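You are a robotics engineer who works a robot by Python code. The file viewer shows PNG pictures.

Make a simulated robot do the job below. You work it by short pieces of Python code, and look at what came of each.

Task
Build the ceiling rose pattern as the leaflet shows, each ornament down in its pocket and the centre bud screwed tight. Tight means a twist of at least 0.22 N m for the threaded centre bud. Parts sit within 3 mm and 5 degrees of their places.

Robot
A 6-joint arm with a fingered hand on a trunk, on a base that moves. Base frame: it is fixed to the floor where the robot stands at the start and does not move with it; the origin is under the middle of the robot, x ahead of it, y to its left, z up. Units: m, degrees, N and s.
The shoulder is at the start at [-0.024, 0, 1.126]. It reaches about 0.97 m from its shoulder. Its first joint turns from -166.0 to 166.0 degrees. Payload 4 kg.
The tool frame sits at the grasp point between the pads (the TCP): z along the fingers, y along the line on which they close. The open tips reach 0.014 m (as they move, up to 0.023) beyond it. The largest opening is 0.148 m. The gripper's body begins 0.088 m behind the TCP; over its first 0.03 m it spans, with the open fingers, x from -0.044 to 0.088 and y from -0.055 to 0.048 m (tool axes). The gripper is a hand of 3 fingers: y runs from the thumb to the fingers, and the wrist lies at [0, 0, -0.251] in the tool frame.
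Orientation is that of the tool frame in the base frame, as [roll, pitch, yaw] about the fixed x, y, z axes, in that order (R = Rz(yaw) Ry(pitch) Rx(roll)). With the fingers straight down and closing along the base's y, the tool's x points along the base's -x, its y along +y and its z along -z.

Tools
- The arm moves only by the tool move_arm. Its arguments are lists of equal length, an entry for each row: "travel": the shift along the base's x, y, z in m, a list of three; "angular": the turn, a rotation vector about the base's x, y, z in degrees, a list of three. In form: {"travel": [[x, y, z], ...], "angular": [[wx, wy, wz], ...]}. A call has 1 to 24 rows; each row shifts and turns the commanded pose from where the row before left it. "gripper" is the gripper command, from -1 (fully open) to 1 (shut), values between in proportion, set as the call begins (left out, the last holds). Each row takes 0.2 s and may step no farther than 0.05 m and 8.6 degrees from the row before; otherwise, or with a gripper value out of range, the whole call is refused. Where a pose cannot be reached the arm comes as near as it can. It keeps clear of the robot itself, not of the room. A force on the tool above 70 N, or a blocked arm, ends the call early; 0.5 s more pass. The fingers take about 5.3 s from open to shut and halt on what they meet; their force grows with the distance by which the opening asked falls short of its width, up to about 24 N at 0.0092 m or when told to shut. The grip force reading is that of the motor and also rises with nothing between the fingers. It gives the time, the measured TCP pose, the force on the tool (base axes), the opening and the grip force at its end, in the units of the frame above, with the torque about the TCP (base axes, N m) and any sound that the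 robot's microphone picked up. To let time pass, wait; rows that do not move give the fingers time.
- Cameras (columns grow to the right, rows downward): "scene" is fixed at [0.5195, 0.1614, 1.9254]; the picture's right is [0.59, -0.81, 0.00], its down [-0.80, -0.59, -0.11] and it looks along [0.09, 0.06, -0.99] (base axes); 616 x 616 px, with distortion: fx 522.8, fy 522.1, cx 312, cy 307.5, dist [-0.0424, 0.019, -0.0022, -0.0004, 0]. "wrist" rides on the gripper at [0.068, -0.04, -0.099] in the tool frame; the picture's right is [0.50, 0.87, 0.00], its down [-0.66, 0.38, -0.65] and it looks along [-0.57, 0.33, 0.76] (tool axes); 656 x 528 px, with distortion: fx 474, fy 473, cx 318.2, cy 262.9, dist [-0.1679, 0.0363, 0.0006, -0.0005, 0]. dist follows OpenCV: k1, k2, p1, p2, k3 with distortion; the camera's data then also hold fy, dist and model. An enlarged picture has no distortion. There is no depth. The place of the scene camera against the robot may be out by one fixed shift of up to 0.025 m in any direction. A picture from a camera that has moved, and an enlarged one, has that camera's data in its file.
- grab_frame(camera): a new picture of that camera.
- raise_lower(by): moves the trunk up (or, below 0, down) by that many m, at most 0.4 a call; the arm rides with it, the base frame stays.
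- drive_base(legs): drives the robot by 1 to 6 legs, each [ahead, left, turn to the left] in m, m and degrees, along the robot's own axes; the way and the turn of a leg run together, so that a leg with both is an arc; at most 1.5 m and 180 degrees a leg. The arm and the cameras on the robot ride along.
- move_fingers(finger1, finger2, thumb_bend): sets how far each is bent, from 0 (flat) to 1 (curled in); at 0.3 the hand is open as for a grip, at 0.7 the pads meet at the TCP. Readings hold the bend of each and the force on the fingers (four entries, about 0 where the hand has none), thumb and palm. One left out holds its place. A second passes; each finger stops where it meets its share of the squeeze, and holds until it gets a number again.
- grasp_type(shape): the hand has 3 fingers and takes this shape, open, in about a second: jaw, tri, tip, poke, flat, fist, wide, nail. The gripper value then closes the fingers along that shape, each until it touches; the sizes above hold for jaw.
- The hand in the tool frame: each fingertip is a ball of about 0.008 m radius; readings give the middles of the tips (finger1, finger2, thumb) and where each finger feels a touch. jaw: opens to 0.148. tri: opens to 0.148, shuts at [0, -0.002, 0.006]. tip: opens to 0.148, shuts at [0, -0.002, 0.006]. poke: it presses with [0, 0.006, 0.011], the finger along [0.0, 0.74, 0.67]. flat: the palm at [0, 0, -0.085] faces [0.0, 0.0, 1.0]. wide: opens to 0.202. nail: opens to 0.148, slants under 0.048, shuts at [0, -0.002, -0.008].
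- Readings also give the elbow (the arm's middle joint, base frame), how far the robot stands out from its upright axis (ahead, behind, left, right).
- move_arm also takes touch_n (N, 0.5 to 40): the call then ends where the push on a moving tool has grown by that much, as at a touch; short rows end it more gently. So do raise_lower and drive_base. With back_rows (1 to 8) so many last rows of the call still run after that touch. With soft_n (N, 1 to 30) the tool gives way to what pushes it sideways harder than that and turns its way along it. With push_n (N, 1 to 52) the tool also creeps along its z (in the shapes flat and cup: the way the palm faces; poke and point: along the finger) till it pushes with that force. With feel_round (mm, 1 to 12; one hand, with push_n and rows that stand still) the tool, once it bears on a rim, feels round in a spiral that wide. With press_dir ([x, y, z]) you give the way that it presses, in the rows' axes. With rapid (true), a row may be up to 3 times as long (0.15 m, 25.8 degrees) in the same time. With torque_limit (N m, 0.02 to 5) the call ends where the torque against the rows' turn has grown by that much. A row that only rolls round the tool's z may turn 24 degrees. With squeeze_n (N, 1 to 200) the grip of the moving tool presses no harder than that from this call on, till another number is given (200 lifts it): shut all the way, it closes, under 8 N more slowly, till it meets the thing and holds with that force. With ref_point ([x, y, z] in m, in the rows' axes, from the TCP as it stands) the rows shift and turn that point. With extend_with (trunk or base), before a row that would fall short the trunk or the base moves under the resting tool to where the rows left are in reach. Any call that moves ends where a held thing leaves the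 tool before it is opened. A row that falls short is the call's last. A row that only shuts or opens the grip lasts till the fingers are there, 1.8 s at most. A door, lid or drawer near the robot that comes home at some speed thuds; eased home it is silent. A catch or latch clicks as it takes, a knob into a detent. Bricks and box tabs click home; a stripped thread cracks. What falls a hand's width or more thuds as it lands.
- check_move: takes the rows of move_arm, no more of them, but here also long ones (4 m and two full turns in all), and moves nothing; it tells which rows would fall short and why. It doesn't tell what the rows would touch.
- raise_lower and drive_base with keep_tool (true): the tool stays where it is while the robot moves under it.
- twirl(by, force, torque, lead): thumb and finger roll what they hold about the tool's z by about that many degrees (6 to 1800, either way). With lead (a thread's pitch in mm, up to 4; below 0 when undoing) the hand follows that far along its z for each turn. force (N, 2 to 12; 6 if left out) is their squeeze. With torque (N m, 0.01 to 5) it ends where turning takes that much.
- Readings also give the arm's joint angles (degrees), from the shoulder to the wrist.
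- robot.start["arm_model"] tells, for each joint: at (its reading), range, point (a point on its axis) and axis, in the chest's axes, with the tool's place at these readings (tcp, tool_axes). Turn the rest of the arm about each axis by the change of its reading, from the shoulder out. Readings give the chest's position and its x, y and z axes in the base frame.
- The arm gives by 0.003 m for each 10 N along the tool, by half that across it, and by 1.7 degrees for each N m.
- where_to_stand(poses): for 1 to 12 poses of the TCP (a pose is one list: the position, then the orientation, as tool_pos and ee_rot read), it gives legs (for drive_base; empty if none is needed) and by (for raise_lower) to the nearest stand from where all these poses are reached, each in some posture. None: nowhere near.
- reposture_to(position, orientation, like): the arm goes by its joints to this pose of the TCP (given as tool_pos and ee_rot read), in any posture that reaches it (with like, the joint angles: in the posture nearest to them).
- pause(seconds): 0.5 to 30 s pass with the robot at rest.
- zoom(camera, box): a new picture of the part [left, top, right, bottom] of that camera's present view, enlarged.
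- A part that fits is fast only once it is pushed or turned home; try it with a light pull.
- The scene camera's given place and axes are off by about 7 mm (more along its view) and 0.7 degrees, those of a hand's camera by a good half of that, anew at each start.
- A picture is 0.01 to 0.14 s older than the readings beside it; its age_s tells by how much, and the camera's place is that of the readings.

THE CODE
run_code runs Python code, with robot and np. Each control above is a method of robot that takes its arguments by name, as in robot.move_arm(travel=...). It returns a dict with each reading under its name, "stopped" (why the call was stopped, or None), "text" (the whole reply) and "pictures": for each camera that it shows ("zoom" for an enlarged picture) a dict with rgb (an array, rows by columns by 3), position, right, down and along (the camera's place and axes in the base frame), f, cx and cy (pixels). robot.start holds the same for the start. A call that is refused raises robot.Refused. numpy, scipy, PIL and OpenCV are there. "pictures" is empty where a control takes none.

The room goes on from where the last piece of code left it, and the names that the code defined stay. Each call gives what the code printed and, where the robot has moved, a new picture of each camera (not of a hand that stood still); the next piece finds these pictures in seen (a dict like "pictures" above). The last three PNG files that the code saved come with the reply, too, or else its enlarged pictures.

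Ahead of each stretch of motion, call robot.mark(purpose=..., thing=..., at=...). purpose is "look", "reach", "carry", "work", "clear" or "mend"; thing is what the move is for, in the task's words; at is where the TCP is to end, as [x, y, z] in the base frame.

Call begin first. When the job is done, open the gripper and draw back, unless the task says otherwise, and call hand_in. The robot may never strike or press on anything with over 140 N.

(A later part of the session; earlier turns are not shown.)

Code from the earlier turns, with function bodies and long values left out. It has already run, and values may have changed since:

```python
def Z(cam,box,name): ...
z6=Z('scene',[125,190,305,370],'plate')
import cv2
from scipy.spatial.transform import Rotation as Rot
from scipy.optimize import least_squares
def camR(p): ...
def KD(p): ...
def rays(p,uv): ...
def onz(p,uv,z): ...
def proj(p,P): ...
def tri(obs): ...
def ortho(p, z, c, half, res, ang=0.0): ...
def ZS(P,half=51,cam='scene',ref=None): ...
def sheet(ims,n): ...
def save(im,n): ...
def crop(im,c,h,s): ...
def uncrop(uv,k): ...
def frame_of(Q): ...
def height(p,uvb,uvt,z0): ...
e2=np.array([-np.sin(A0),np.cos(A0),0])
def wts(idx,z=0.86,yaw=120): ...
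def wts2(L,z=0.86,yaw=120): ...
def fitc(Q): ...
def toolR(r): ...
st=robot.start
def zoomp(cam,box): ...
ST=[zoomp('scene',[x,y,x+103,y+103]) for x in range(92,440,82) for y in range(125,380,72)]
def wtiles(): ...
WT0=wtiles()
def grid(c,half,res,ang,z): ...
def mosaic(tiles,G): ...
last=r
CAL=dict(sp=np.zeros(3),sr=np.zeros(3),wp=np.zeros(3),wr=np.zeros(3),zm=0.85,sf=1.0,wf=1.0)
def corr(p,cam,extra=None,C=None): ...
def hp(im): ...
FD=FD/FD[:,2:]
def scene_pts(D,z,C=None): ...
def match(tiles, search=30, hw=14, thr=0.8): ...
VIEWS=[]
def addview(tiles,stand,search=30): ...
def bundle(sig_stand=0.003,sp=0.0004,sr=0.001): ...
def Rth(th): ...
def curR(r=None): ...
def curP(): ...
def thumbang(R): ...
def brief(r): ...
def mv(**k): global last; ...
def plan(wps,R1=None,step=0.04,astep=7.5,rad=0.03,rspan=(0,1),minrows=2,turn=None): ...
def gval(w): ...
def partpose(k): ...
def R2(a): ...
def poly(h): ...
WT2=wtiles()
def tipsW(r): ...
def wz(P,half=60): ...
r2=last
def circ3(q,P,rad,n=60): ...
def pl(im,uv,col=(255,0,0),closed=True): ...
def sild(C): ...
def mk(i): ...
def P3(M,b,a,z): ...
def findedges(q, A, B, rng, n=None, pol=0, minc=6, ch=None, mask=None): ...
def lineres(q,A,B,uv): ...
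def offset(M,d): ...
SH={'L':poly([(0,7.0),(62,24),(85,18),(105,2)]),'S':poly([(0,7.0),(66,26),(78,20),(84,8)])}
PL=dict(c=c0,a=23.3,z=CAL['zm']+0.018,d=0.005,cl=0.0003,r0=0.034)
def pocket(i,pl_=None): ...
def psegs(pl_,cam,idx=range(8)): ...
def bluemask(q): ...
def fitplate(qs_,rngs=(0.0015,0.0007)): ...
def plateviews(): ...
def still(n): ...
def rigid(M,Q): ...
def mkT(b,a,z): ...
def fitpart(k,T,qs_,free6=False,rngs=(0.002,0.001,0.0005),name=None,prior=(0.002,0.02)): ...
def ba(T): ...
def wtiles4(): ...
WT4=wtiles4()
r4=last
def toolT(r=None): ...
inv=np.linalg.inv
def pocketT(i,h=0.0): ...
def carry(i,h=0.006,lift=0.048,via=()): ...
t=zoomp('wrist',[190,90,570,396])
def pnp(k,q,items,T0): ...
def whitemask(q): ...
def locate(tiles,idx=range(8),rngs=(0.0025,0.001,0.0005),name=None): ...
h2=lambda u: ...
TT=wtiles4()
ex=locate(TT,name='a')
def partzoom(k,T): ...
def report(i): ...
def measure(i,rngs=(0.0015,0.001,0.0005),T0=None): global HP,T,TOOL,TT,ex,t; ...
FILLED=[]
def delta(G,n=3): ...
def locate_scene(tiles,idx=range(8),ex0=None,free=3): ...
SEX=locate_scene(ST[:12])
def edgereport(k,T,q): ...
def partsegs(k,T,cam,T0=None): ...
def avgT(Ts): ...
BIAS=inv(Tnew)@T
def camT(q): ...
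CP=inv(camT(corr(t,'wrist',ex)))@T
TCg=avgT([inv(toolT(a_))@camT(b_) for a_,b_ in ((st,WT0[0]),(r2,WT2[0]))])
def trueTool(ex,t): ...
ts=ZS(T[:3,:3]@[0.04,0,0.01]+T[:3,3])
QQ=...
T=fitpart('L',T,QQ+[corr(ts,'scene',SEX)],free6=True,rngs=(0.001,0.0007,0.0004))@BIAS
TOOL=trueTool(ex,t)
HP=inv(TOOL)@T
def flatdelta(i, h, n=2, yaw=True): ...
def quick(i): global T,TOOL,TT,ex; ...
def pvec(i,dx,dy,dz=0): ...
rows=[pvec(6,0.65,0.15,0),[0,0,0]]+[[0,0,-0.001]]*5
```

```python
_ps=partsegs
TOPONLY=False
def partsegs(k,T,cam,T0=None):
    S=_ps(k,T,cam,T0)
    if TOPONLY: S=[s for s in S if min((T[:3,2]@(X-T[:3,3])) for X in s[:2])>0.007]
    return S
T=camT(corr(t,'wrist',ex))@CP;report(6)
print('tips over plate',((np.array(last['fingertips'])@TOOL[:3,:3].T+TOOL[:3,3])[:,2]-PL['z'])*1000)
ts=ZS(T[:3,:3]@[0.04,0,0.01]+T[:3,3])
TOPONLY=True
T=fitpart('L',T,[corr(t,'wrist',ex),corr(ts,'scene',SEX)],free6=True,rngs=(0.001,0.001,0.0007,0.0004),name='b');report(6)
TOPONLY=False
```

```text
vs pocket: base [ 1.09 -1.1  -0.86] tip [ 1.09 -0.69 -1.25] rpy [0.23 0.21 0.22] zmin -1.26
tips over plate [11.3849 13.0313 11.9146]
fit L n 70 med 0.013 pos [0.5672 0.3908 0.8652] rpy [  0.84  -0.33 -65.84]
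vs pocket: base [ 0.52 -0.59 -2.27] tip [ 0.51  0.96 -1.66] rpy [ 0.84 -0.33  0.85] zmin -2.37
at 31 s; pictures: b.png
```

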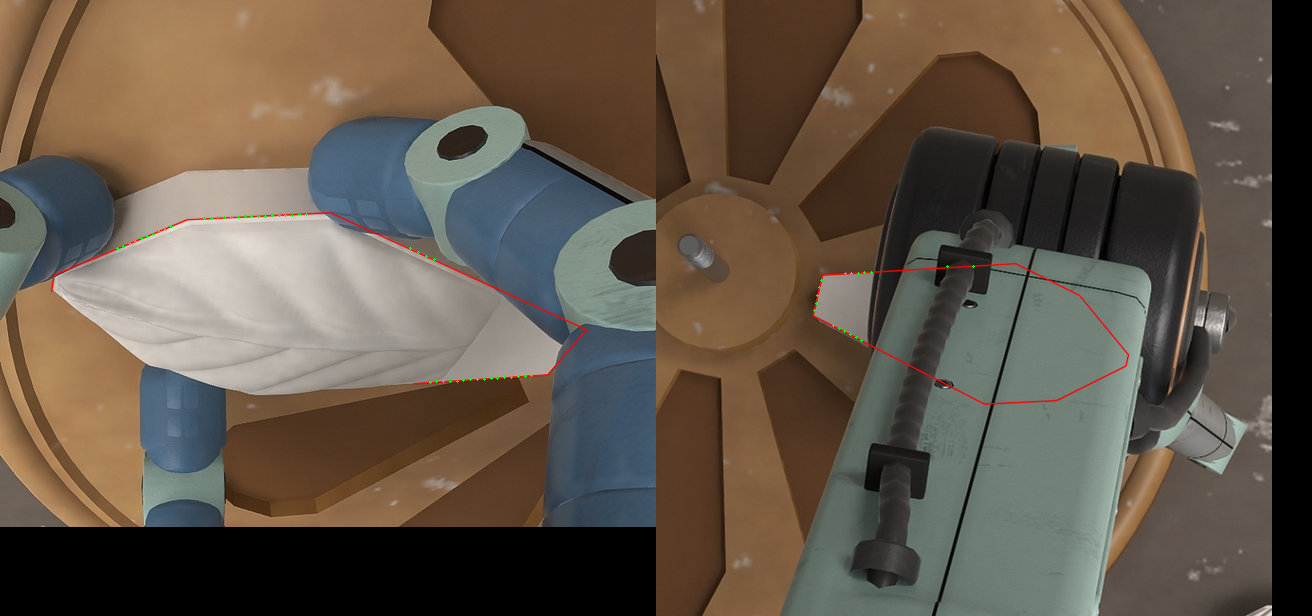

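```python
HP=inv(TOOL)@camT(corr(t,'wrist',ex))@CP
rows=[pvec(6,-0.8,0.7,-0.5)]+[[0,0,-0.001]]*2
mv(travel=rows,angular=[[0,0,0]]*len(rows),touch_n=5);quick(6)
save(zoomp('wrist',[190,90,570,396])['rgb'],'a')
```

```text
t 31.8 pos [0.597, 0.3139, 0.8844] rot [175.6, 1.4, -172.4] F [-1.1, -1.2, 2.1] T [-0.07, 0.01, -0.04] w 0.0457 gf 9.5
  bend [0.57, 0.58, 0.59] ff [9.7, 10.2, 0.0, 0.0, 3.4, 0.0] tips [[0.0293, 0.0152, 0.0051], [-0.0275, 0.0144, 0.005], [0.0, -0.0244, 0.0042]] q [-9.6, 29.9, 0.0, 109.0, 4.3, 30.6, -71.0] stop stopped in row 3: the force on the tool changed by as much as was asked; the commanded pose now lies on the row's line, as far along as the tool got
  > touch: [[0.0242, 0.0154, 0.0049], [-0.0227, 0.0145, 0.0044], [0.0016, -0.0227, 0.0101]]
  > stops so far: 1
  > stopped in row 3: the force on the tool changed by as much as was asked; the commanded pose now lies on the row's line, as far along as the tool got
locate n 89 med 0.027 [ -1.83  -0.18   6.21 -26.29  14.27   9.7 ]
moved mm [ 0.74 -0.62  4.65] [-1.8   0.72  0.51]
vs pocket: base [ 2.34 -1.83  1.7 ] tip [ 2.31 -0.46  3.8 ] rpy [-1.16 -1.15  0.75] zmin 1.56
at 32 s; pictures: scene, wrist, a.png
```

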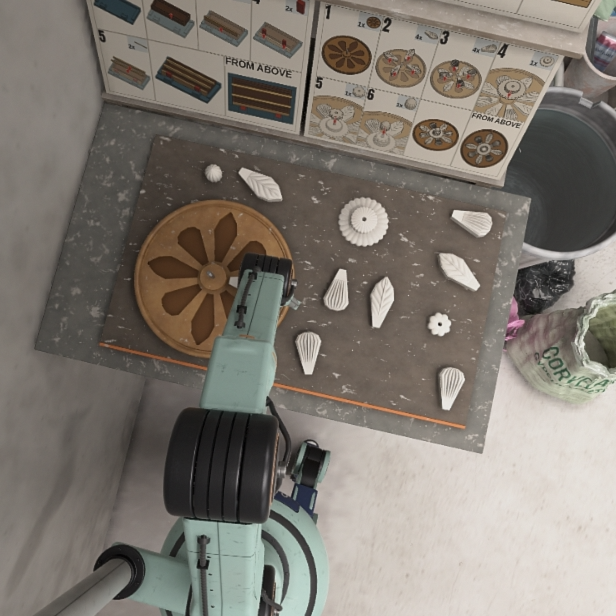

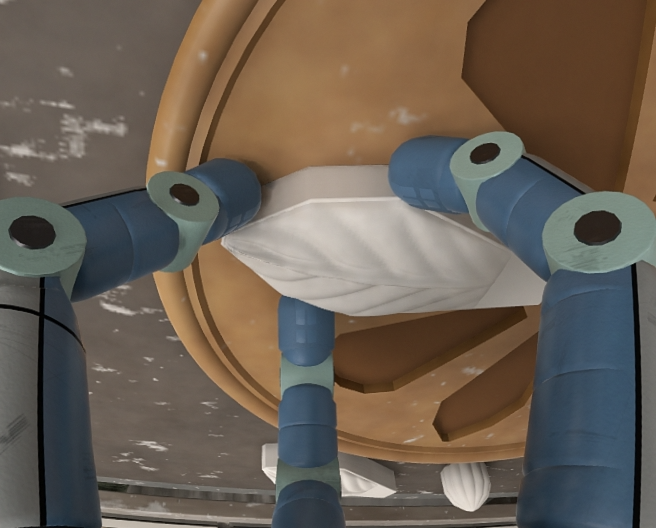

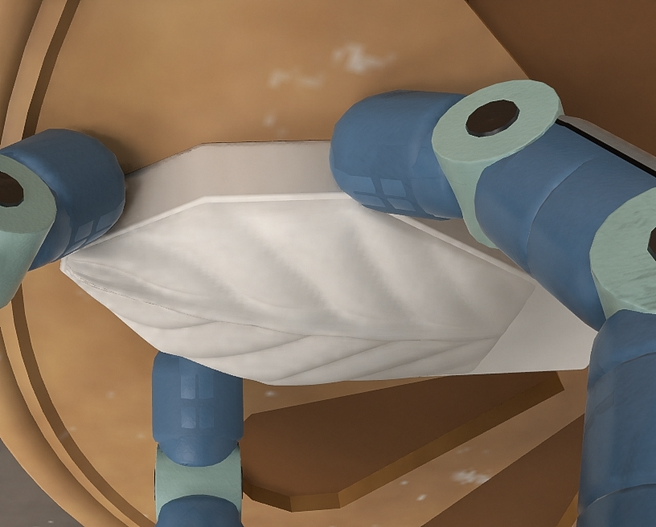

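```python
robot.mark(purpose='clear',thing='leaf ornament',at=(curP()+[0,0,0.04]).tolist())
mv(**still(1),gripper=gval(0.066))
TT=wtiles4();ex=locate(TT,[0,1,2,3,4,5,7],rngs=(0.004,0.002,0.001,0.0005));TOOL=trueTool(ex,TT[0])
t=zoomp('wrist',[190,90,570,396]);ts=ZS(pocketT(6)[:3,3]);TOPONLY=True
T=fitpart('L',pocketT(6,-0.005),[corr(t,'wrist',ex),corr(ts,'scene',SEX)],free6=True,rngs=(0.001,0.001,0.0007,0.0004),name='b');report(6)
TOPONLY=False
```

```text
t 33.3 pos [0.5972, 0.3202, 0.8854] rot [175.4, 1.8, -172.4] F [-3.2, 14.7, 5.5] T [0.02, -0.03, -0.06] w 0.0649 gf 0.0
  bend [0.52, 0.52, 0.53] ff [0.0, 0.1, 0.1, 0.0, 13.7, 0.1] tips [[0.036, 0.0195, 0.0048], [-0.0349, 0.0198, 0.0056], [0.0003, -0.0357, 0.0041]] q [-9.9, 29.8, 0.0, 108.8, 4.5, 30.6, -70.9] stop None
  > mean force: [-1.54, 5.48, 2.27]
  > touch: [-, -, [-0.001, -0.0414, 0.0087]]
  > stops so far: 1
locate n 180 med 0.004 [-2.09 -0.85 -0.25 -0.   -0.68  0.06]
fit L n 101 med 0.021 pos [0.5674 0.3904 0.864 ] rpy [ -0.29  -0.78 -66.9 ]
vs pocket: base [ 0.96 -0.66 -3.44] tip [ 0.95 -1.04 -2.  ] rpy [-0.29 -0.78 -0.21] zmin -3.47
at 33 s; pictures: scene, wrist, b.png
```

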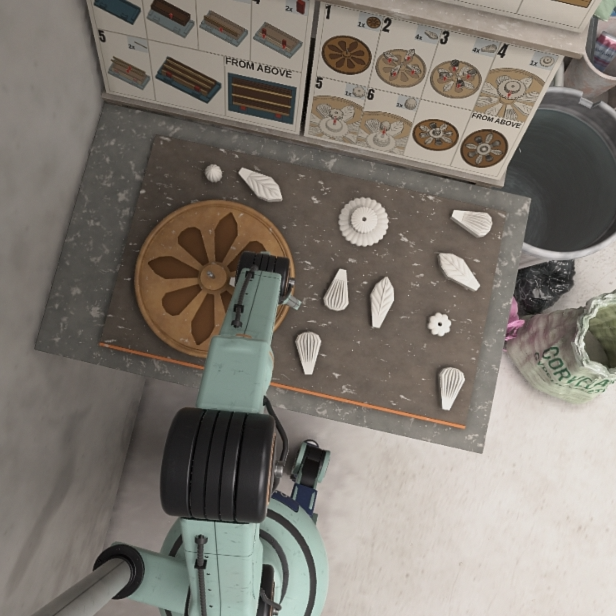

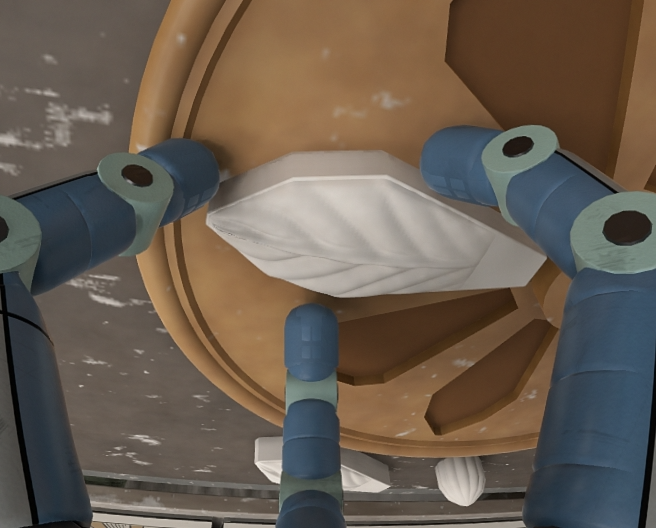

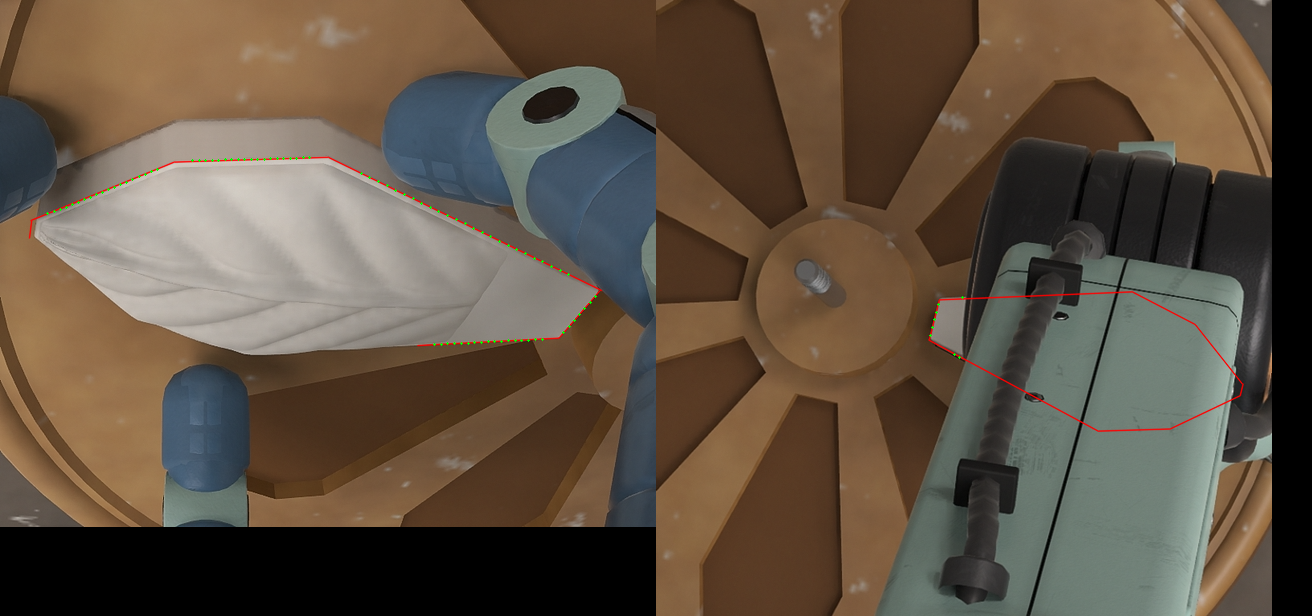

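```python
def sdist(M,p):
    best=None
    for j in range(8):
        A,B=M[j],M[(j+1)%8];u=np.clip((p-A)@(B-A)/((B-A)@(B-A)),0,1);c=A+u*(B-A);d=np.linalg.norm(p-c)
        if best is None or d<best[0]:best=(d,c)
    ins=cv2.pointPolygonTest((M*1000).astype(np.float32),tuple(map(float,p*1000)),False)>0
    return (-best[0] if ins else best[0]),best[1]
def family(k,ths,x0,d=0.0065):
    x=np.array(x0);out={}
    for th in ths:
        U=np.array([R2(th+120*j)@[1,0] for j in range(3)])
        s=least_squares(lambda x:[sdist(SH[k],x[:2]+x[2]*u)[0]-d for u in U],x,x_scale=0.01);x=s.x
        Cn=np.array([sdist(SH[k],x[:2]+x[2]*u)[1] for u in U]);N=(x[:2]+x[2]*U-Cn)/d
        f=np.linalg.svd(N.T)[2][-1];f/=f[0]
        print(th,'tcp',(x[:2]*1000).round(1),'r',round(x[2]*1000,2),'contacts',(Cn*1000).round(1).tolist(),'forces',f.round(2));out[th]=x.copy()
    return out
FL=family('L',range(0,62,3),[0.077,0,0.034]);print()
FS=family('S',range(0,62,4),[0.06,0,0.032])
```

```text
0 tcp [76.8 -0. ] r 34.69 contacts [[105.0, -0.0], [61.2, 23.8], [61.2, -23.8]] forces [1.   1.89 1.89]
3 tcp [76.8  0.5] r 34.72 contacts [[105.0, 2.0], [59.6, 23.4], [62.0, -24.0]] forces [1.   2.45 2.43]
6 tcp [76.5  1.1] r 34.61 contacts [[105.0, 2.0], [57.8, 22.9], [62.0, -24.0]] forces [1.   4.52 4.8 ]
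9 tcp [75.1  1.7] r 34.4 contacts [[105.0, 2.0], [55.2, 22.1], [62.0, -24.0]] forces [1.   4.95 5.59]
12 tcp [73.   2.1] r 34.21 contacts [[102.4, 4.1], [51.8, 21.2], [62.0, -24.0]] forces [1.   3.32 3.99]
15 tcp [70.9  2.4] r 34.11 contacts [[99.8, 6.2], [48.5, 20.3], [62.0, -24.0]] forces [1.   2.45 3.14]
18 tcp [68.8  2.8] r 34.08 contacts [[97.1, 8.3], [45.2, 19.4], [62.0, -24.0]] forces [1.   1.88 2.6 ]
21 tcp [66.7  3.3] r 34.14 contacts [[94.5, 10.4], [41.8, 18.5], [62.0, -24.0]] forces [1.   1.49 2.23]
24 tcp [64.6  3.7] r 34.29 contacts [[91.8, 12.6], [38.5, 17.6], [62.0, -24.0]] forces [1.   1.19 1.95]
27 tcp [62.4  4.1] r 34.52 contacts [[89.1, 14.7], [35.2, 16.6], [62.0, -24.0]] forces [1.   0.95 1.74]
30 tcp [60.3  4.6] r 34.83 contacts [[86.4, 16.9], [31.8, 15.7], [62.0, -24.0]] forces [1.   0.78 1.59]
33 tcp [57.6  5. ] r 35.12 contacts [[85.0, 18.0], [28.1, 14.7], [61.2, -23.8]] forces [1.   0.12 1.1 ]
36 tcp [52.8  5.4] r 34.76 contacts [[79.2, 19.5], [22.7, 13.2], [58.1, -22.9]] forces [ 1.   -0.02  0.98]
39 tcp [47.9  5.7] r 34.48 contacts [[73.1, 21.1], [17.5, 11.8], [55.0, -22.1]] forces [ 1.   -0.02  0.98]
42 tcp [43.2  6. ] r 34.31 contacts [[67.0, 22.7], [12.3, 10.4], [52.0, -21.3]] forces [ 1.   -0.02  0.98]
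45 tcp [38.2  6.3] r 34.15 contacts [[62.0, 24.0], [7.0, 8.9], [48.8, -20.4]] forces [ 1.   -0.41  0.63]
48 tcp [20.9  4.2] r 27.29 contacts [[40.8, 18.2], [0.0, 7.0], [31.0, -15.5]] forces [ 1.   -0.52  0.76]
51 tcp [19.8  3.1] r 26.63 contacts [[38.3, 17.5], [0.0, 7.0], [31.1, -15.5]] forces [ 1.   -0.52  0.98]
54 tcp [19.8  2. ] r 26.44 contacts [[37.1, 17.2], [0.0, 4.8], [32.3, -15.8]] forces [ 1.   -0.53  1.  ]
57 tcp [19.8  1. ] r 26.33 contacts [[35.9, 16.8], [0.0, 2.4], [33.5, -16.2]] forces [ 1.   -0.53  1.  ]
60 tcp [19.8 -0. ] r 26.3 contacts [[34.7, 16.5], [0.0, -0.0], [34.7, -16.5]] forces [ 1.   -0.53  1.  ]

0 tcp [59.8 -0. ] r 30.68 contacts [[84.0, -0.0], [46.3, 20.3], [46.3, -20.3]] forces [1.   1.81 1.81]
4 tcp [59.8  0.5] r 30.75 contacts [[84.0, 2.7], [44.4, 19.8], [48.1, -20.9]] forces [1.   1.81 1.81]
8 tcp [59.8  1.1] r 30.98 contacts [[84.0, 5.4], [42.5, 19.2], [50.0, -21.4]] forces [1.   1.81 1.81]
12 tcp [59.8  1.6] r 31.36 contacts [[84.0, 8.0], [40.6, 18.7], [51.9, -21.9]] forces [1.   1.79 1.82]
16 tcp [59.3  2.2] r 31.75 contacts [[84.0, 8.0], [38.2, 18.0], [53.4, -22.4]] forces [1.   1.38 1.85]
20 tcp [58.2  2.8] r 32.15 contacts [[82.6, 10.8], [35.3, 17.2], [54.4, -22.7]] forces [1.   1.38 1.85]
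24 tcp [57.1  3.3] r 32.72 contacts [[81.1, 13.7], [32.4, 16.3], [55.4, -23.0]] forces [1.   1.38 1.85]
28 tcp [55.9  3.9] r 33.48 contacts [[79.6, 16.7], [29.3, 15.4], [56.5, -23.3]] forces [1.   1.38 1.85]
32 tcp [54.6  4.6] r 34.44 contacts [[78.0, 19.9], [26.0, 14.5], [57.6, -23.6]] forces [1.   1.38 1.85]
36 tcp [52.2  5.2] r 35.24 contacts [[77.8, 20.1], [21.8, 13.3], [57.7, -23.6]] forces [1.   0.34 1.27]
40 tcp [47.9  5.7] r 35.63 contacts [[72.3, 22.8], [16.3, 11.7], [55.9, -23.1]] forces [1.   0.34 1.27]
44 tcp [43.6  6.3] r 36.21 contacts [[66.7, 25.6], [10.6, 10.0], [54.1, -22.6]] forces [1.   0.34 1.27]
48 tcp [22.5  4.5] r 28.66 contacts [[43.5, 19.5], [0.0, 7.0], [33.2, -16.5]] forces [ 1.   -0.55  0.7 ]
52 tcp [20.9  2.9] r 27.66 contacts [[39.7, 18.4], [0.0, 6.7], [33.0, -16.5]] forces [ 1.   -0.55  1.  ]
56 tcp [20.9  1.4] r 27.46 contacts [[38.0, 18.0], [0.0, 3.4], [34.7, -17.0]] forces [ 1.   -0.55  1.  ]
60 tcp [20.9 -0. ] r 27.39 contacts [[36.4, 17.5], [0.0, -0.0], [36.4, -17.5]] forces [ 1.   -0.55  1.  ]
at 33 s; pictures: none, as the robot has not moved
```

```python
addview(TT,1,12);bundle(sp=0.0005,sr=0.0015)
def refit_plate():
    global SEX
    PL.update(c=onz(corr(z6,'scene'),PLUV,CAL['zm']+0.017)[0,:2],z=CAL['zm']+0.017)
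    fitplate(plateviews(),(0.0015,0.001,0.0007));PL.update(r0=0.034,cl=0.0005,d=0.005);SEX=locate_scene(ST[:12])
PLUV=np.mean([(363,78),(535,351),(251,529),(79,251)],0)
refit_plate()
def grip(k,b,a,mode=0):
    if k=='L': return b+R2(a)@[0.0667,-0.0033],a+99
    return b+R2(a)@[0.060,0],a+120*mode
b,a=partpose('L1');g,th=grip('L',b,a);zg=CAL['zm']+0.0195;print(b,a,g,th)
last['tool_pos']=[0.597,0.3145,0.8838]
p=curP();rows=plan([[p[0],p[1],0.925],[*g,0.925],[*g,zg+0.028]],Rth(th),rad=0.02,rspan=(0.13,0.9))
print(robot.check_move(**rows)['text'])
```

```text
matches 62 median shift mm [ 0.0273 -2.8859]
cal*1000 [  1.09 -12.68  15.77  -6.08   5.81   4.82   2.27  -0.34   2.68  -5.96   3.83  -1.52   0.58   0.94   0.84] 
sd [0.99 1.26 3.37 1.14 0.89 1.63 0.29 0.31 0.68 0.64 1.24 1.35 0.62 2.93 0.46] 
stands [-0.84  0.05  0.29  0.    0.    0.  ]
0 258 med res mm 0.077 [-0.02  0.    0.11 -0.45 -1.2   0.13]
1 270 med res mm 0.063 [ 1.2   0.52  0.26 -0.76  0.22 -1.44]
2 216 med res mm 0.05 [ 0.19 -0.02  1.04 -0.56  0.59  0.34]
3 199 med res mm 0.049 [-0.14 -0.05 -0.62  0.64  0.97  0.99]
4 66 med res mm 0.05 [-0.64  0.02  0.    0.8  -0.65  0.16]
5 62 med res mm 0.057 [-0.59 -0.48 -0.53 -0.1  -0.68 -0.49]
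1482 0.04520560782929082 {'c': array([0.5559, 0.4234]), 'a': np.float64(23.061229180390654), 'z': np.float64(0.8674668141882236), 'd': np.float64(0.005026171665050468), 'cl': np.float64(0.00042932279330117605), 'r0': np.float64(0.03385727178396423)} above mat 0.016883826781928013
1764 0.04532063163233359 {'c': array([0.5559, 0.4234]), 'a': np.float64(23.058226459925063), 'z': np.float64(0.867451660370437), 'd': np.float64(0.005076879192444696), 'cl': np.float64(0.0004538881774238661), 'r0': np.float64(0.03384071815551623)} above mat 0.016868672964141407
1787 0.02070518656045884 {'c': array([0.5559, 0.4234]), 'a': np.float64(23.058661929693802), 'z': np.float64(0.8674681556360245), 'd': np.float64(0.0050398065730984775), 'cl': np.float64(0.0004362851218118486), 'r0': np.float64(0.0338437527431105)} above mat 0.016885168229728964
scene locate n 953 med 0.058 [-0.07 -0.51  2.07  0.    0.    0.  ]
[0.7677 0.5161] -88.95044969034608 [0.7656 0.4494] 10.049550309653924
every row is in reach
fingertips at the last pose, as now bent (base frame): [[0.753, 0.411, 0.893], [0.74, 0.481, 0.892], [0.802, 0.456, 0.894]]
at 33 s; pictures: scene, wrist
```

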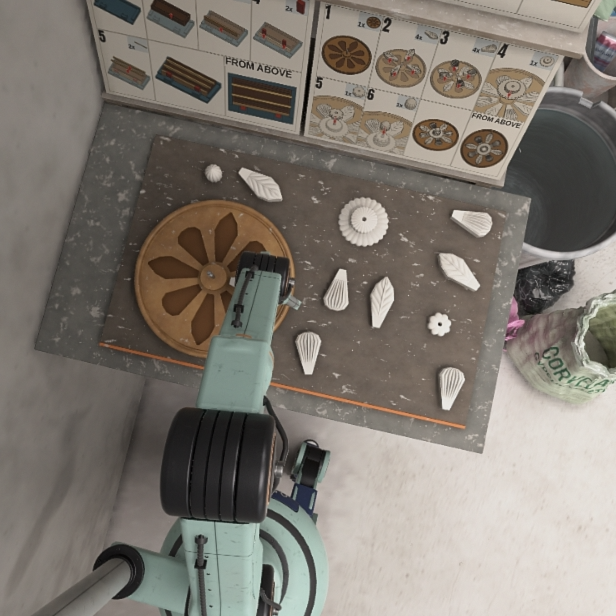

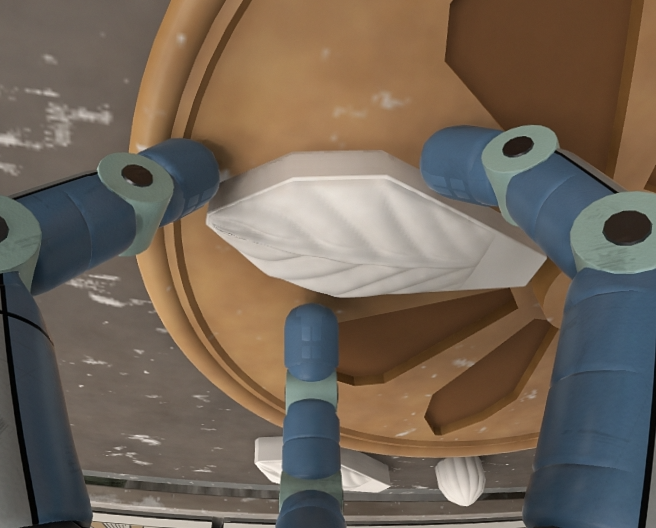

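```python
robot.mark(purpose='reach',thing='leaf ornament',at=[*g,zg])
mv(**rows,gripper=gval(0.069))
def hovercheck(k,b,a,add=True,stand=1):
    global T,TOOL,ex,TT,t
    TT=wtiles4()
    if add:
        addview(TT,stand,14);bundle(sp=0.0005,sr=0.0012);ex=VIEWS[-1]['ex']
    else: ex=matex(TT)
    T0=mkT(b,a,CAL['zm']);t=partzoom(k,T0);TOOL=trueTool(ex,t)
    T=fitpart(k,T0,[corr(t,'wrist',ex)],rngs=(0.004,0.002,0.001,0.0005),name='b')
    print('TCP in part',T[:3,:3].T@(TOOL[:3,3]-T[:3,3]),thumbang(Rot.from_matrix(TOOL[:3,:3]))-ba(T)[1])
def matex(tiles):
    m=match(tiles,14);PW=scene_pts(FD,CAL['zm'])[m[:,0].astype(int)]
    def res(x):
        q=corr(tiles[0],'wrist',x);c=(PW-q['position'])@camR(q)
        return np.r_[((c[:,:2]/c[:,2:]*CAL['wf']-m[:,1:3])*c[:,2:]/0.0002).ravel(),x[:3]/0.003,x[3:]/0.003]
    s=least_squares(res,np.zeros(6),loss='soft_l1',x_scale=0.001);s=least_squares(res,s.x,loss='cauchy',x_scale=0.001)
    print('mat n',len(m),'med',round(np.median(abs(s.fun))*0.2,3),(s.x*1000).round(2));return s.x
hovercheck('L',b,a)
```

```text
t 37.9 pos [0.7659, 0.451, 0.8985] rot [-179.8, -0.2, -79.9] F [0.2, -0.2, 0.5] T [0.01, -0.01, 0.01] w 0.0684 gf 0.0
  bend [0.52, 0.52, 0.51] ff [0.0, 0.0, 0.0, 0.1, 0.0, 0.0] tips [[0.0363, 0.0208, 0.0049], [-0.0357, 0.021, 0.0058], [-0.0007, -0.0423, 0.0057]] q [-13.6, 63.9, 0.0, 35.2, -2.1, 73.4, -155.2] stop None
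  > stops so far: 1
matches 39 median shift mm [2.2558 0.5932]
cal*1000 [  1.11 -12.51  16.34  -6.08   6.     5.     2.21  -0.38   2.67  -6.14   3.56  -1.26   0.64   1.02   0.84] 
sd [0.91 1.14 3.27 1.02 0.84 1.22 0.26 0.3  0.6  0.49 0.95 1.02 0.56 2.92 0.43] 
stands [-0.81  0.19  0.5   0.    0.    0.  ]
0 258 med res mm 0.077 [-0.02  0.01 -0.04 -0.53 -1.02  0.09]
1 270 med res mm 0.063 [ 1.21  0.46  0.09 -0.92  0.34 -1.26]
2 216 med res mm 0.051 [ 0.15 -0.02  0.99 -0.67  0.74  0.52]
3 199 med res mm 0.049 [-0.17 -0.06 -0.66  0.52  1.11  1.17]
4 66 med res mm 0.05 [-0.69 -0.01  0.01  0.69 -0.47  0.31]
5 62 med res mm 0.059 [-0.55 -0.68 -0.52 -0.23 -0.51 -0.34]
6 39 med res mm 0.046 [ 0.06  0.31  0.37  0.91  0.48 -0.95]
fit L n 188 med 0.046 pos [0.7671 0.516  0.8506] rpy [  0.     0.   -88.95]
TCP in part [ 0.0661 -0.0024  0.0469] 99.08890187640812
at 38 s; pictures: scene, wrist, b.png
```

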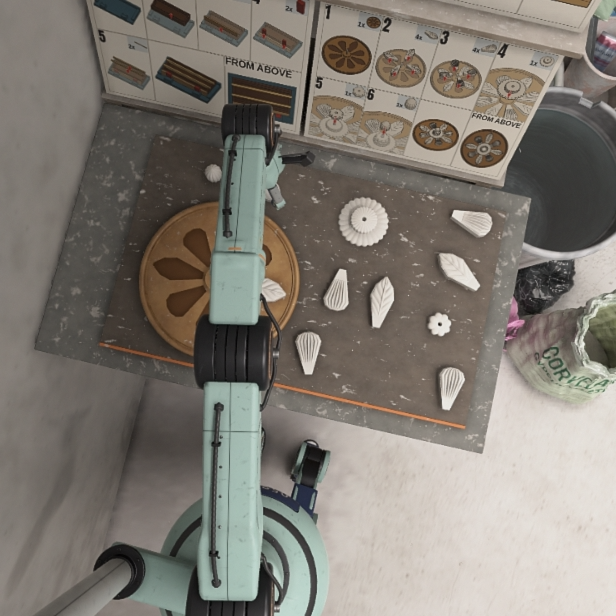

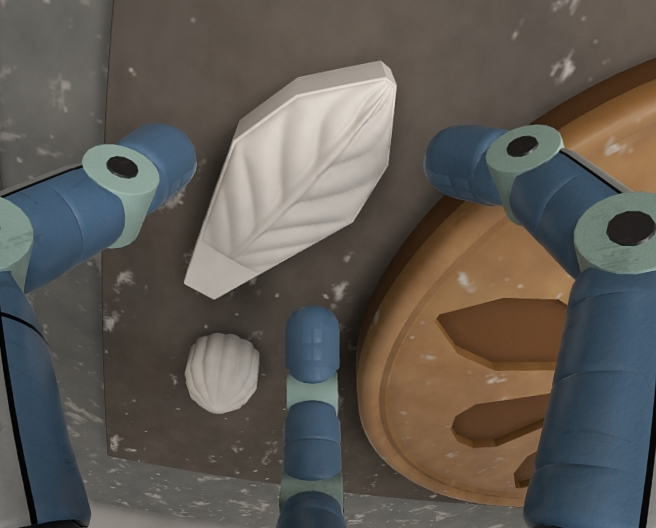

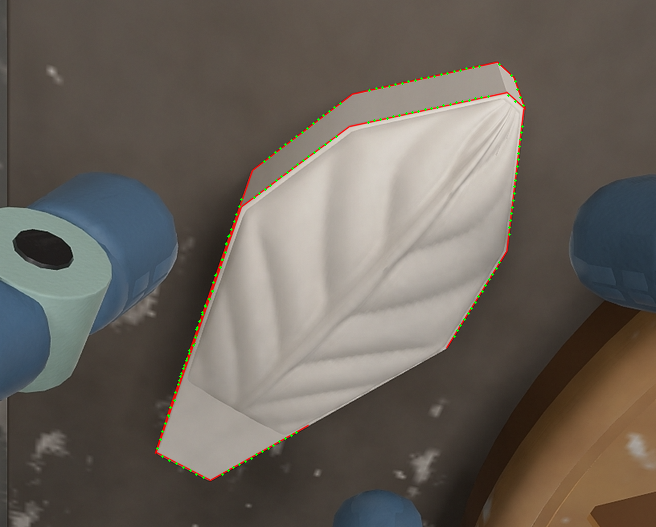

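```python
refit_plate();PL0=dict(PL);FILLED=[6]
def platetiles(): return [zoomp('scene',[x,y,x+103,y+103]) for x in (125,210) for y in (185,270)]
def plate_from(Q,idx,rngs=(0.004,0.002,0.001,0.0007)):
    masks=[whitemask(q)|bluemask(q) for q in Q]
    for rg in rngs:
        obs=[[findedges(q,A,B,max(2,rg*q['f']/np.linalg.norm(A-q['position'])),pol=1,mask=m,minc=5) if min((A-q['position'])@q['along'],(B-q['position'])@q['along'])>0.03 else [] for A,B,w in psegs(PL,q['position'],idx)] for q,m in zip(Q,masks)]
        def up(x): return dict(PL,c=x[:2],a=x[2]*500)
        def res(x): return np.concatenate([lineres(q,A,B,o) for q,ob in zip(Q,obs) for (A,B,w),o in zip(psegs(up(x),q['position'],idx),ob) if len(o)])*1000
        s=least_squares(res,np.r_[PL['c'],PL['a']/500],loss='cauchy',f_scale=rg*200,x_scale=0.001);PL.update(up(s.x))
    print('plate n',len(s.fun),'med',round(np.median(abs(s.fun)),3),(PL['c']*1000).round(2),round(PL['a'],2),'from start mm',((PL['c']-PL0['c'])*1000).round(2),round(PL['a']-PL0['a'],2))
def empty(): return [j for j in range(8) if j not in FILLED]
PT=platetiles();PL['c']=PL0['c']-0.008*e2[:2]
plate_from([corr(x,'scene',SEX) for x in PT],empty())
def platepic(z=0.0,name='a',res=0.0003):
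    Gd=grid(PL['c'],0.17,res,PL['a'],PL['z']+z);im=mosaic([corr(x,'scene',SEX) for x in PT],Gd)[0]
    for i in range(8):
        Q=(offset(SH['LS'[i%2]],0.0005 if z==0 else 0.0)+[0.034,0])@R2(45*i).T
        if (i in FILLED)==(z>0): pl(im,np.c_[(0.17-Q[:,1])/res,(0.17-Q[:,0])/res])
    save(im,name)
platepic()
```

```text
1602 0.04937452280929419 {'c': array([0.5559, 0.423 ]), 'a': np.float64(23.050308804053778), 'z': np.float64(0.8675195248602745), 'd': np.float64(0.005029076310173698), 'cl': np.float64(0.0004121287030693089), 'r0': np.float64(0.033791911633478174)} above mat 0.016880247234491774
1770 0.0443453582975368 {'c': array([0.556, 0.423]), 'a': np.float64(23.048095819035023), 'z': np.float64(0.8675000174704224), 'd': np.float64(0.005073626955244159), 'cl': np.float64(0.00043335315840795796), 'r0': np.float64(0.03377455743527068)} above mat 0.01686073984463965
1792 0.02003339011864736 {'c': array([0.556, 0.423]), 'a': np.float64(23.047615239607318), 'z': np.float64(0.8675151789874007), 'd': np.float64(0.005042729448834307), 'cl': np.float64(0.00041821038563064886), 'r0': np.float64(0.03377611330945165)} above mat 0.016875901361617984
scene locate n 953 med 0.055 [-0.09 -0.7   2.88  0.    0.    0.  ]
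plate n 274 med 0.026 [558.91 412.58] 22.33 from start mm [  2.94 -10.43] -0.72
at 38 s; pictures: a.png
```

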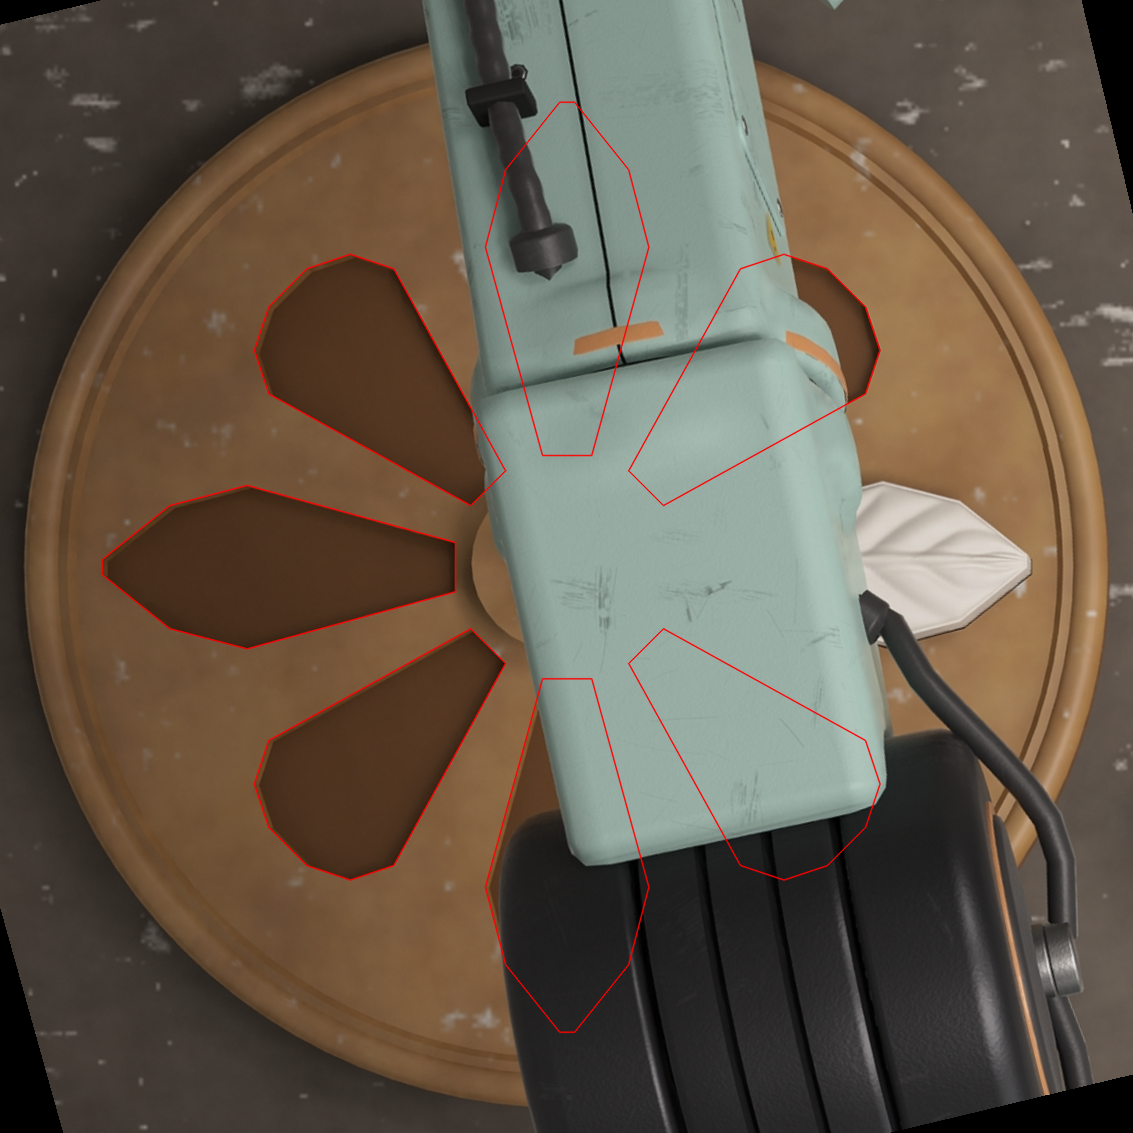

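```python
def descend(k,mode=0,h=0.0195):
    b,a=ba(T);g,th=grip(k,b,a,mode);d=np.array([*g,CAL['zm']+h])-TOOL[:3,3]
    rv=(Rth(th)*Rot.from_matrix(TOOL[:3,:3]).inv()).as_rotvec(degrees=True);print('d',d*1000,rv)
    n=6;tr=np.zeros((n,3));tr[:,2]=d[2]/n;tr[:2,:2]=d[:2]/2;an=np.zeros((n,3));an[:2]=rv/2
    r=mv(travel=tr.tolist(),angular=an.tolist(),touch_n=3)
    return r['stopped'] is None and max(r['finger forces'])<1
def gripcheck(k):
    global T,TOOL,ex,TT,t,HP
    TT=wtiles4();ex=matex(TT);t=partzoom(k,T);TOOL=trueTool(ex,t)
    T=fitpart(k,mkT(*ba(T),CAL['zm']+0.0003),[corr(t,'wrist',ex)],rngs=(0.003,0.002,0.001))
    T=fitpart(k,T,[corr(t,'wrist',ex)],free6=True,rngs=(0.001,0.0005),name='b');HP=inv(TOOL)@T
    print('TCP in part',T[:3,:3].T@(TOOL[:3,3]-T[:3,3]),thumbang(Rot.from_matrix(TOOL[:3,:3]))-ba(T)[1])
if descend('L'):
    mv(**still(6),gripper=1,squeeze_n=8);gripcheck('L')
```

```text
d [ -0.9191  -0.6354 -27.3782] [ 0.104   0.2693 -0.0886]
t 39.6 pos [0.7648, 0.4483, 0.871] rot [-179.8, -0.2, -79.9] F [-0.2, -0.2, 0.0] T [0.03, -0.04, -0.01] w 0.0684 gf 0.1
  bend [0.52, 0.52, 0.51] ff [0.0, 0.0, 0.0, 0.1, 0.1, 0.0] tips [[0.0363, 0.0208, 0.0049], [-0.0357, 0.021, 0.0058], [-0.0007, -0.0423, 0.0057]] q [-13.4, 65.4, 0.0, 36.7, -2.1, 70.4, -155.3] stop None
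  > stops so far: 1
t 42.0 pos [0.7648, 0.4483, 0.871] rot [-179.8, -0.2, -79.9] F [-0.2, -0.4, -0.1] T [0.04, -0.02, 0.02] w 0.0509 gf 7.6
  bend [0.57, 0.57, 0.56] ff [5.0, 6.9, 0.0, 0.1, 8.4, 0.0] tips [[0.0266, 0.0159, 0.0049], [-0.0279, 0.0171, 0.0055], [0.0002, -0.0326, 0.0055]] q [-13.4, 65.4, 0.0, 36.7, -2.1, 70.4, -155.3] stop None
  > mean force: [-0.06, -0.12, -0.05]
  > touch: [[0.0239, 0.011, 0.0052], [-0.0265, 0.0122, 0.0047], [-0.0022, -0.028, 0.0057]]
  > stops so far: 1
mat n 39 med 0.03 [ 0.39  0.18  1.25 -0.53 -1.64  0.67]
fit L n 165 med 0.063 pos [0.7658 0.5162 0.8509] rpy [  0.     0.   -88.57]
fit L n 170 med 0.007 pos [0.7658 0.516  0.8512] rpy [ -0.92  -0.37 -88.46]
TCP in part [ 0.0687 -0.0021  0.019 ] 98.60811281321621
at 42 s; pictures: scene, wrist, b.png
```

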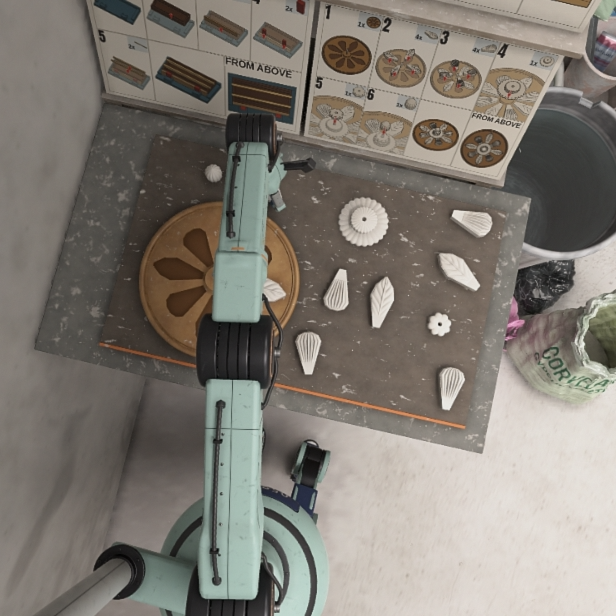

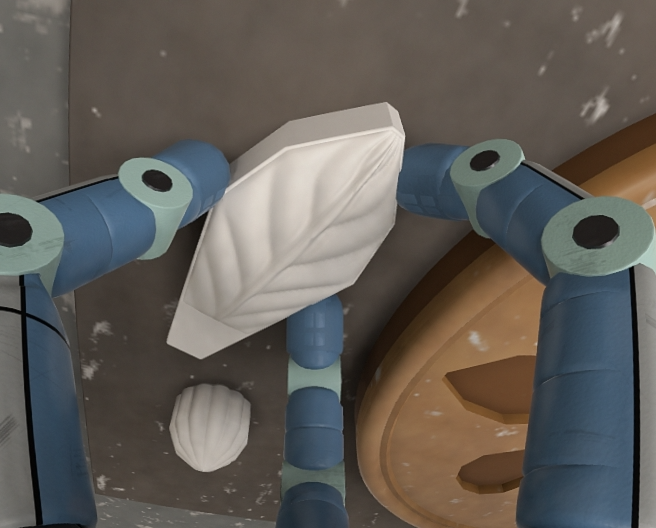

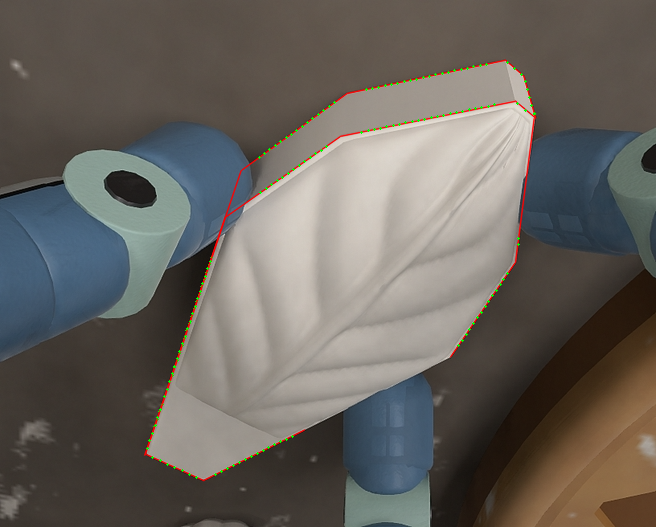

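```python
def carry(i,h=0.005,zt=0.92,via=(),run=True):
    G=pocketT(i,h)@inv(HP);p=curP();R1=Rot.from_matrix(G[:3,:3])
    w=[[p[0],p[1],min(zt,0.915)]]
    if zt>0.925: u=G[:2,3]-p[:2];w.append([*(p[:2]+u/np.linalg.norm(u)*0.08),zt])
    rows=plan(w+[*via,[G[0,3],G[1,3],zt],G[:3,3]],R1,rad=0.02,step=0.035,rspan=(0.1,0.8))
    robot.mark(purpose='carry',thing=('leaf','shell')[i%2]+' ornament',at=(G[:3,3]-[0,0,h+0.003]).tolist())
    return mv(**rows)
_loc=locate
def locate(tiles,idx=range(8),rngs=(0.003,0.002,0.001,0.0005),name=None): return _loc(tiles,idx,rngs,name)
carry(4,zt=0.968);measure(4,rngs=(0.002,0.001,0.0005))
```

```text
t 45.7 pos [0.4615, 0.376, 0.893] rot [-178.8, 0.0, -148.9] F [0.1, 0.3, -1.2] T [0.02, 0.03, -0.01] w 0.0511 gf 8.1
  bend [0.57, 0.57, 0.56] ff [4.6, 6.8, 0.0, 0.0, 9.5, 0.1] tips [[0.0266, 0.0159, 0.0049], [-0.0289, 0.0161, 0.0052], [-0.0005, -0.0344, 0.0059]] q [-29.1, 24.9, 0.0, 119.1, -9.7, 30.1, -62.9] stop None
  > touch: [[0.025, 0.011, 0.0054], [-0.0262, 0.0103, 0.0051], [-0.002, -0.0287, 0.0062]]
  > stops so far: 1
locate n 207 med 0.005 [-0.24 -1.92 -0.13 -0.6   0.48  0.39]
fit L n 146 med 0.012 pos [0.5252 0.397  0.8724] rpy [  -0.44   -0.61 -158.01]
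in-hand change mm [-0.19  0.65 -0.07] [-0.5  -0.58 -0.53]
vs pocket: base [3.13 1.59 4.87] tip [3.12 0.97 6.  ] rpy [-0.44 -0.61 -0.34] zmin 4.82
at 46 s; pictures: scene, wrist, a.png, b.png
```

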